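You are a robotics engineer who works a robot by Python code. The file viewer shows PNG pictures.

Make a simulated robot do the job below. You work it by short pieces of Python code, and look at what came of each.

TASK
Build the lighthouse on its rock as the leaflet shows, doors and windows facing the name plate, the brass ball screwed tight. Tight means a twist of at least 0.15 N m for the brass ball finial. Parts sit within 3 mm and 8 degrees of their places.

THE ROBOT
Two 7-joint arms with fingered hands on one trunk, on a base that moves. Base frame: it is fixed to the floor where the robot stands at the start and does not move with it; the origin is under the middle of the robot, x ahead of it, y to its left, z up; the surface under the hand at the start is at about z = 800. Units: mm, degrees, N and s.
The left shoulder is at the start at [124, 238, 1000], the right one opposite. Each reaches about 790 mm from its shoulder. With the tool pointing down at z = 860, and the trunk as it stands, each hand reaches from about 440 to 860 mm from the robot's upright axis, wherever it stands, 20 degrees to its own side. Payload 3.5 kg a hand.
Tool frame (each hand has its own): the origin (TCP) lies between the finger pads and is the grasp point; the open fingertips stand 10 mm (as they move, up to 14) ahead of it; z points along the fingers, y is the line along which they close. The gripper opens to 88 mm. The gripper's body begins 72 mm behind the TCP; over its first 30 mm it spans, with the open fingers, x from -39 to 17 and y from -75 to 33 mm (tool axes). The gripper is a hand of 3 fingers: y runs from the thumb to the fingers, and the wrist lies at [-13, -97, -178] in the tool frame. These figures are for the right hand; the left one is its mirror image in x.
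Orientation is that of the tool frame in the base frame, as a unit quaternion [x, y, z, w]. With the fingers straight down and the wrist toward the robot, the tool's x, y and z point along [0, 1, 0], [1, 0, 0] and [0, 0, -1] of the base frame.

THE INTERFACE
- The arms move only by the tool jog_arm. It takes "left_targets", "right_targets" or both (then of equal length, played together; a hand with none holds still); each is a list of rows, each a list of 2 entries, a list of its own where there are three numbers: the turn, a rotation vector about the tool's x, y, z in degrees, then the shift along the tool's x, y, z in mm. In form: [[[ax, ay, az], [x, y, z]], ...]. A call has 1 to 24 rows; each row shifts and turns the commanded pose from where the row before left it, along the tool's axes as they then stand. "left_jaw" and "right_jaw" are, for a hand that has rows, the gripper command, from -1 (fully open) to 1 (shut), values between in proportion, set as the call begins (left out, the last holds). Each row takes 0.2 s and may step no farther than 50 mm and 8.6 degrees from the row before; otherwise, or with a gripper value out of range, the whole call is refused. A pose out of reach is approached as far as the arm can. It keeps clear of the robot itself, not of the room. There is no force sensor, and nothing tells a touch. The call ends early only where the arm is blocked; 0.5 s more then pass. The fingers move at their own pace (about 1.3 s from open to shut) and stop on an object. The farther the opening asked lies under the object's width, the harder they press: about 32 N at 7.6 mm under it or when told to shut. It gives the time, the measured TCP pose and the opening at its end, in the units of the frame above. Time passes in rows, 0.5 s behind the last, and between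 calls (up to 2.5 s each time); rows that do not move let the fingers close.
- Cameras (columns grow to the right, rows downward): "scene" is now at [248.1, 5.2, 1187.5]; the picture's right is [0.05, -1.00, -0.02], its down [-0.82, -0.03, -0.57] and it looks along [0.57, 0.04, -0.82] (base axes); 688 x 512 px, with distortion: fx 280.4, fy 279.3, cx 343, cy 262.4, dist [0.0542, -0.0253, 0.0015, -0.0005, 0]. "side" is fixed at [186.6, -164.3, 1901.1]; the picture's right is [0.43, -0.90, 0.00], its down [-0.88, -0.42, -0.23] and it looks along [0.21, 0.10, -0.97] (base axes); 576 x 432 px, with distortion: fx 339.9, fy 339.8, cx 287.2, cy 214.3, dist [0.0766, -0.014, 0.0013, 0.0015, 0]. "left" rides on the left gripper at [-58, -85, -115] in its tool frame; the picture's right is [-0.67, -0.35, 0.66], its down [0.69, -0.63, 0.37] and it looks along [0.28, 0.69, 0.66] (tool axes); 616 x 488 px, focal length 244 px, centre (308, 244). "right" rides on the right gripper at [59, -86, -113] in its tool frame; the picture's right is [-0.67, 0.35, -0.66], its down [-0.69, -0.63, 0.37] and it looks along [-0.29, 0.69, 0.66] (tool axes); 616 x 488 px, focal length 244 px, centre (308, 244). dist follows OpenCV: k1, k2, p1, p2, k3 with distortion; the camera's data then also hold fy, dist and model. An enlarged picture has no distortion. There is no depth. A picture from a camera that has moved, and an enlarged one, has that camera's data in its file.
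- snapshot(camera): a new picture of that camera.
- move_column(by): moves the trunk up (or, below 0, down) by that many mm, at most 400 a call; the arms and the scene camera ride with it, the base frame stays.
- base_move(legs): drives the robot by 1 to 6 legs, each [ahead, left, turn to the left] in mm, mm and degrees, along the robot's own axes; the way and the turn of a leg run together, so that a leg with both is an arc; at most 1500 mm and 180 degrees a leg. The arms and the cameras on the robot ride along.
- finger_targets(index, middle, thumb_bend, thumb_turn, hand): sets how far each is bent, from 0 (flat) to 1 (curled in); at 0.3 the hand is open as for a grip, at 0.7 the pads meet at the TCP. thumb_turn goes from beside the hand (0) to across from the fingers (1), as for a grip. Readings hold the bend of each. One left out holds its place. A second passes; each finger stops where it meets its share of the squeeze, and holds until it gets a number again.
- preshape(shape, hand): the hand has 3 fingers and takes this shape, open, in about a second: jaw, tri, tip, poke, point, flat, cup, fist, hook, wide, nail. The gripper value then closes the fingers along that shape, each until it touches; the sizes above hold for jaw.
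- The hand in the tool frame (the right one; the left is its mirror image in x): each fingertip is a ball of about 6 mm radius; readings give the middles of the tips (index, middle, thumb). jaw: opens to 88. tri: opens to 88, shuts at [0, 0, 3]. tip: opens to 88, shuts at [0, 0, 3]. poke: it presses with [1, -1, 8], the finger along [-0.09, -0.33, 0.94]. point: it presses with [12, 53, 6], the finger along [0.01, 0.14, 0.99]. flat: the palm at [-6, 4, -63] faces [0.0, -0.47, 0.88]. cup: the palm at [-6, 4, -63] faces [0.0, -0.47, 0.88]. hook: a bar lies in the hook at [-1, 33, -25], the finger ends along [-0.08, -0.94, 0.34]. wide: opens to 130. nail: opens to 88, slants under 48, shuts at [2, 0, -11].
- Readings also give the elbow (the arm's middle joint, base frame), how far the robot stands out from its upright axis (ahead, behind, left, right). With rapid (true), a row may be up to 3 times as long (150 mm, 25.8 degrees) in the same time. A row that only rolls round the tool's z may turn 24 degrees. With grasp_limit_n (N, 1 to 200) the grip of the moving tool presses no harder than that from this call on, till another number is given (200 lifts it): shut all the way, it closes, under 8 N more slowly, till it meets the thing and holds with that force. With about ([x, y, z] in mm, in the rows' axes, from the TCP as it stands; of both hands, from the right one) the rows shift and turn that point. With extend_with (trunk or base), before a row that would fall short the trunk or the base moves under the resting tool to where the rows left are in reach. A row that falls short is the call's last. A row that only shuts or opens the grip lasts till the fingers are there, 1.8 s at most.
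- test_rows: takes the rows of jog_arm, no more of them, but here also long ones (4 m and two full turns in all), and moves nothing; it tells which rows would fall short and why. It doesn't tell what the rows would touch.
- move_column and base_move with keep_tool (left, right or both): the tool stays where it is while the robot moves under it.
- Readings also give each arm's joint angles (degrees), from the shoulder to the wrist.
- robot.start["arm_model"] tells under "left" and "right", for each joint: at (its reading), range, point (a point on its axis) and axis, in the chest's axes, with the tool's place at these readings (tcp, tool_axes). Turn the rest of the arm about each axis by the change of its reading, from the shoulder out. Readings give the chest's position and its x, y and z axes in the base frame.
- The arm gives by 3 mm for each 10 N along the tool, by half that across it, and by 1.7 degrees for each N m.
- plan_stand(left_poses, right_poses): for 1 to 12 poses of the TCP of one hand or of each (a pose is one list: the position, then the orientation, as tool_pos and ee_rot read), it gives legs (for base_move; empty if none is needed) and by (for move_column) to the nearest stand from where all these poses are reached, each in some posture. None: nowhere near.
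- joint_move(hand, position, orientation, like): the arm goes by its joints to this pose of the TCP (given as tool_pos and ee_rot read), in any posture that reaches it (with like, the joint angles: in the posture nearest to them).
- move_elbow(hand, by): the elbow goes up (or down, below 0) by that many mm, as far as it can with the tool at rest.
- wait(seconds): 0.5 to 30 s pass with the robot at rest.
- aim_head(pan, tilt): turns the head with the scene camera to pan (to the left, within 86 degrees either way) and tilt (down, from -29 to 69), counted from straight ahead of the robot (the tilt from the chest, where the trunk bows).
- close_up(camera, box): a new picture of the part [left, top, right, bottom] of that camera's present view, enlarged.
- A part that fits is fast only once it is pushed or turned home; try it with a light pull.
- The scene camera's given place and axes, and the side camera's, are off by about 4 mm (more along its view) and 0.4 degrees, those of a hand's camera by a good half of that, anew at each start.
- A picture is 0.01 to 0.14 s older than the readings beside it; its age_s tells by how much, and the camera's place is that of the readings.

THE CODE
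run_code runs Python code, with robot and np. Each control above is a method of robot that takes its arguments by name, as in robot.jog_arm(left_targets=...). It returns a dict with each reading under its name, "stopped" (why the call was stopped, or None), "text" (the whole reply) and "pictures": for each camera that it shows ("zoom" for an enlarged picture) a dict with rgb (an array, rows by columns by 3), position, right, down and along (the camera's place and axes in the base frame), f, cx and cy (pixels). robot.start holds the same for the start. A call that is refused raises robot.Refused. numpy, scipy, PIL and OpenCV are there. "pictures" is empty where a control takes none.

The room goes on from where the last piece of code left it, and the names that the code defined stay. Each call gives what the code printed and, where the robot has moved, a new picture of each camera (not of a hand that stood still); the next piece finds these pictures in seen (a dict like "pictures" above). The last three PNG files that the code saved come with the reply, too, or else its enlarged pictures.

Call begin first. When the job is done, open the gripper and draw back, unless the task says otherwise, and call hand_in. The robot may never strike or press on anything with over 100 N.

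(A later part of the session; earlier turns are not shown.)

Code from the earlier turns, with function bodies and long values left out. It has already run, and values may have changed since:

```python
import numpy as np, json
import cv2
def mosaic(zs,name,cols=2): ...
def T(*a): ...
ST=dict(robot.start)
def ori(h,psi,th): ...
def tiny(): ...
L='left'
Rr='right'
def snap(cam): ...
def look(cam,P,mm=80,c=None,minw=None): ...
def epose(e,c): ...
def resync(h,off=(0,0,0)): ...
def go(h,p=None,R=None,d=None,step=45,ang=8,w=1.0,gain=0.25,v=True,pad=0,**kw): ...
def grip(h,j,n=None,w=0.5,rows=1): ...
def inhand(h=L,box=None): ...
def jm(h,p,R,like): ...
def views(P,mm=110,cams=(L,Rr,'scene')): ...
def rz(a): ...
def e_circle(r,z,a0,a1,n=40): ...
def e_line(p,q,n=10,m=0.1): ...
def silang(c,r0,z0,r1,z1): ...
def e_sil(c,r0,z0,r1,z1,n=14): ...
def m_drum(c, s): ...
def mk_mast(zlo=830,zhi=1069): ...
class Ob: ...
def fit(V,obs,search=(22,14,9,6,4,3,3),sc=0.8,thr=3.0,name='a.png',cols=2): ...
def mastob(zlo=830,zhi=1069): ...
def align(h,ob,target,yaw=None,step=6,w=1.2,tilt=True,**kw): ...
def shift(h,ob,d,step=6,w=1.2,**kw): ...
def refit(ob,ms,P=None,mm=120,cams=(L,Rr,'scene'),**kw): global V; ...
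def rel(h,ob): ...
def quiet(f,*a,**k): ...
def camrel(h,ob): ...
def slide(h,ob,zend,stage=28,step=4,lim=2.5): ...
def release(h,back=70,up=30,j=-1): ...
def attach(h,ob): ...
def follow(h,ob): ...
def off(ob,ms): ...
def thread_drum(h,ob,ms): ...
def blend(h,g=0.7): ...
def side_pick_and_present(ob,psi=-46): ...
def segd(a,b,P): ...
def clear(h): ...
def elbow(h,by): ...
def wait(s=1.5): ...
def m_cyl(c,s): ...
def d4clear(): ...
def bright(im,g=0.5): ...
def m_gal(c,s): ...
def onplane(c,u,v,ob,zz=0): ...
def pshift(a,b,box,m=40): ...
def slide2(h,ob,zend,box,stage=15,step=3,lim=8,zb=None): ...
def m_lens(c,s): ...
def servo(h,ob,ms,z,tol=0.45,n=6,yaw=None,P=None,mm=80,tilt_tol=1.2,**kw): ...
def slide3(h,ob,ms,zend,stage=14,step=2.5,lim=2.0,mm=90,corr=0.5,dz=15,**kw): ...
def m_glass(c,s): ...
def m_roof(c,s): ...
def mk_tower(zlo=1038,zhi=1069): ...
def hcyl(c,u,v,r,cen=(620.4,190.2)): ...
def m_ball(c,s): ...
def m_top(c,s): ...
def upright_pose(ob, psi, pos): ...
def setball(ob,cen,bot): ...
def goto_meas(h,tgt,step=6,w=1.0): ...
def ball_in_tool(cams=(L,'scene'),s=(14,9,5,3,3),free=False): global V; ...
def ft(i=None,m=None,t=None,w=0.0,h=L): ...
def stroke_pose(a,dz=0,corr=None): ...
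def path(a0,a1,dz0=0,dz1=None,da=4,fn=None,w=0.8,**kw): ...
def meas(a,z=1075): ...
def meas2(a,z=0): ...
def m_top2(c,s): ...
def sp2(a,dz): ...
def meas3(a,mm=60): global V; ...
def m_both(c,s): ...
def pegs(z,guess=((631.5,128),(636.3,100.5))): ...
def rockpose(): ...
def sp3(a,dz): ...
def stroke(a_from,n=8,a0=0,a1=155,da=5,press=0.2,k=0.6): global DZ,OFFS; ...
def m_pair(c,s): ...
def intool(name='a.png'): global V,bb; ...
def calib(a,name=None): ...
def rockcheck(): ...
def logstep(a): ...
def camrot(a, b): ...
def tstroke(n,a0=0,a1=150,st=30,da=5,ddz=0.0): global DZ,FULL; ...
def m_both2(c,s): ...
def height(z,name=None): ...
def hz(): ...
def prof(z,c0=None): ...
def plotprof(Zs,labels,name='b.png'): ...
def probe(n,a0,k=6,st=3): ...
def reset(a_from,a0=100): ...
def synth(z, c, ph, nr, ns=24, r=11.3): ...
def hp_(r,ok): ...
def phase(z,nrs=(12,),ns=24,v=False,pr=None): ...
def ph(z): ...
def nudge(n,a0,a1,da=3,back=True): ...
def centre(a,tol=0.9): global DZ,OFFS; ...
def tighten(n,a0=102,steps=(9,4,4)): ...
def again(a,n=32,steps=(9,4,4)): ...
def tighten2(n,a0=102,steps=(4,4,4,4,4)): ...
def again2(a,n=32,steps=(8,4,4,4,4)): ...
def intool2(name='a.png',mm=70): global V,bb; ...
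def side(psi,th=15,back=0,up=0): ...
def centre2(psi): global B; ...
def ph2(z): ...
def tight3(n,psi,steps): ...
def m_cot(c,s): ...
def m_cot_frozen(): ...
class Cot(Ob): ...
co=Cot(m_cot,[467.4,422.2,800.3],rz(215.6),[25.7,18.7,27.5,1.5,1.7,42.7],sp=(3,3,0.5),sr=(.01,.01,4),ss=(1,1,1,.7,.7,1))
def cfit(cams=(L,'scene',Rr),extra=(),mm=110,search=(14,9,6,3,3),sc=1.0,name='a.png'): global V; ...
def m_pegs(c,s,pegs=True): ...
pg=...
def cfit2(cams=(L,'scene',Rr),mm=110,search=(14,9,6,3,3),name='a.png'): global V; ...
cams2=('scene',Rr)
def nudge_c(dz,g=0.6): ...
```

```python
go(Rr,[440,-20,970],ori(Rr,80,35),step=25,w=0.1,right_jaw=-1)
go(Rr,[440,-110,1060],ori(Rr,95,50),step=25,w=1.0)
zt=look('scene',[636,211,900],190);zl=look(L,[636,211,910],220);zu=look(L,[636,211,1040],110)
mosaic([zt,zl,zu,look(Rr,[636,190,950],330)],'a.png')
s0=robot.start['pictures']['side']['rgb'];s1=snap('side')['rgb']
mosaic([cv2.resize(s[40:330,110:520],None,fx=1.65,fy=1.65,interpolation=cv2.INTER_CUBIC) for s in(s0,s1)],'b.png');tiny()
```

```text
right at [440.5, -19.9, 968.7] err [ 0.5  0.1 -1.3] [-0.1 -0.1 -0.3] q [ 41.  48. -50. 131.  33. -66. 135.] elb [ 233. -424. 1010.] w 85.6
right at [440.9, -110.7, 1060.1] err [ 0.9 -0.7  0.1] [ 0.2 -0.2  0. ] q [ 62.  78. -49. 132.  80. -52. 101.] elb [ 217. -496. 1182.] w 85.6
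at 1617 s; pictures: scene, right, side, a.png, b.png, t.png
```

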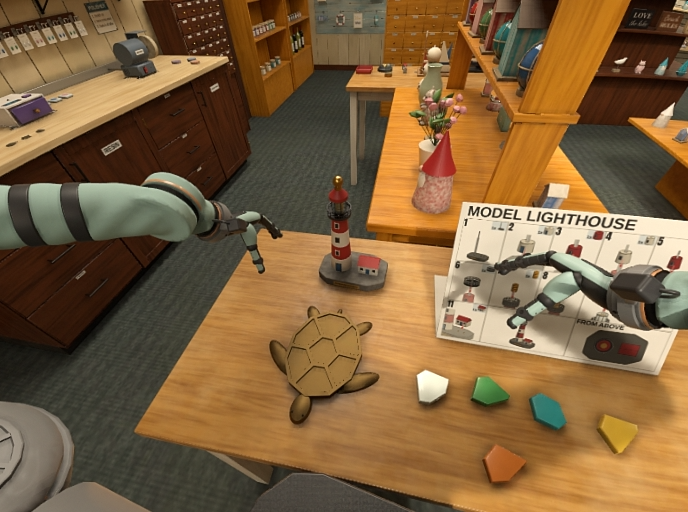

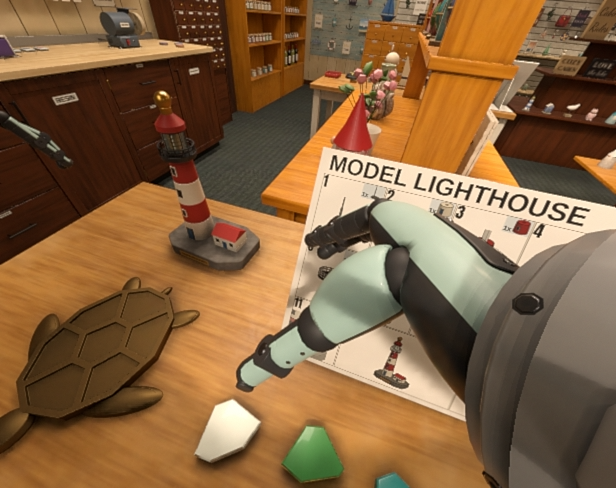

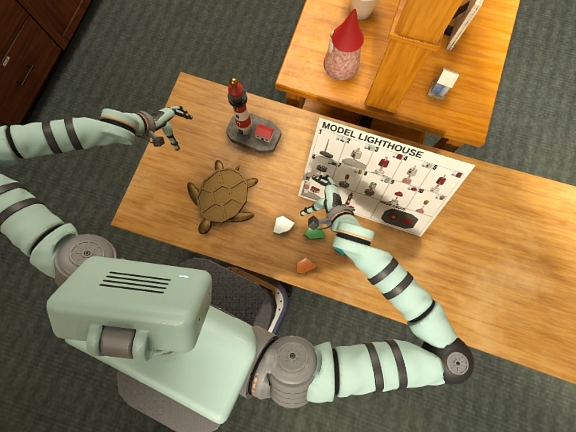

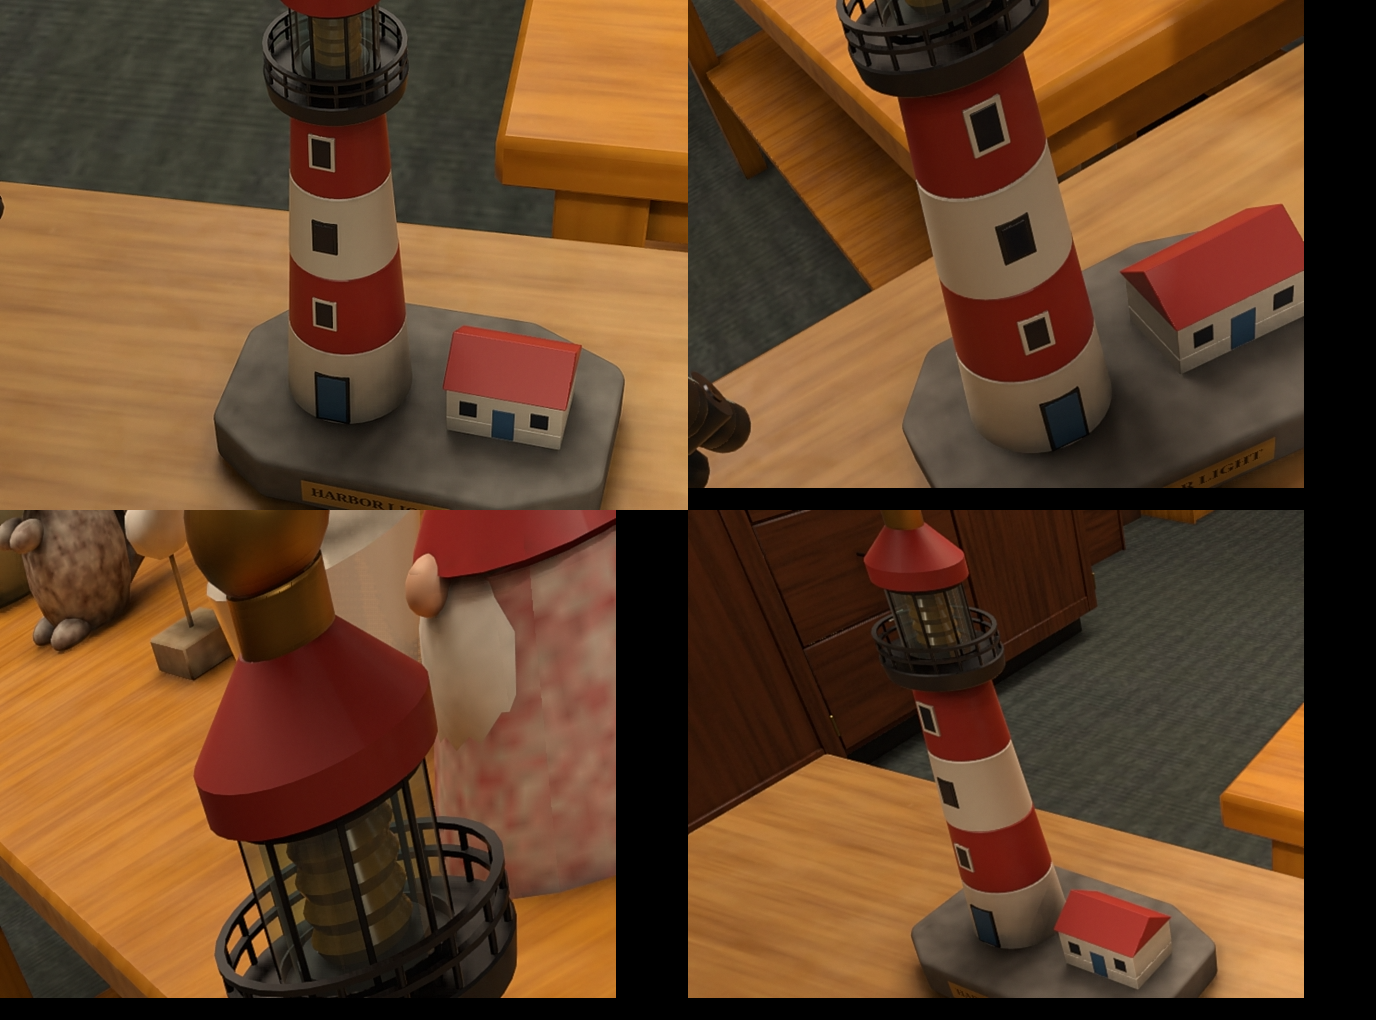

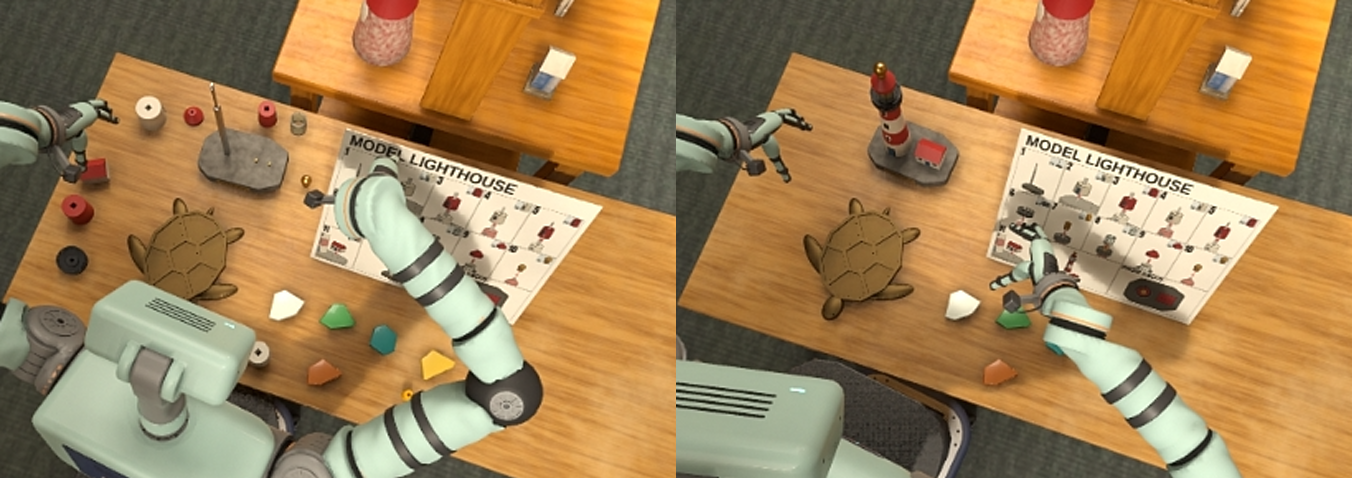

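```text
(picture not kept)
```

```python
ax=(pg.p+pg.R@[0,pg.shape[3],0])[:2];print('axis',ax,'front',pg.yaw()+180)
W=[((332,398),(1064-688,419)),((324,314),(1036-688,332)),((324,237),(1016-688,239)),((321,153),(987-688,126))]
for a,b in W:
    X,e=T((zt,*a),(zl,*b));d=X[:2]-ax;print(X.round(1),e,'r %.1f'%np.linalg.norm(d),'off %.1f'%((np.degrees(np.arctan2(d[1],d[0]))-pg.yaw())%360-180))
# the same from the head camera alone, against each drum's own outline
cam=zt['position'];view=np.degrees(np.arctan2(cam[1]-ax[1],cam[0]-ax[0]))%360
for (u,v),(l,r) in zip([w[0] for w in W],[(288.5,411),(289.5,403),(289.5,396),(290.5,388)]):
    print('%.1f'%(view+np.degrees(np.arcsin((u-(l+r)/2)/((r-l)/2)))-pg.yaw()-180))
print('rock moved: mast',ax-[620.5,190.3],'turn',pg.yaw()-10.3)
print(ST['left_gripper_width'],ST['right_gripper_width'])
```

```text
axis [635.5  210.75] front 181.8342029791523
[606.9 209.6 840.7] [0.4 0.4] r 28.7 off 0.5
[609.4 212.  890.2] [0.4 0.4] r 26.1 off -4.5
[612.  210.9 931.8] [0.6 0.6] r 23.5 off -2.3
[614.7 211.1 973.7] [0.5 0.5] r 20.8 off -2.9
1.7
-4.5
-2.0
-3.4
rock moved: mast [15.   20.45] turn -8.465797020847681
87.9 85.6
at 1617 s; pictures: none, as the robot has not moved
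```

Request:
hand_in()

```text
Handed in.
```

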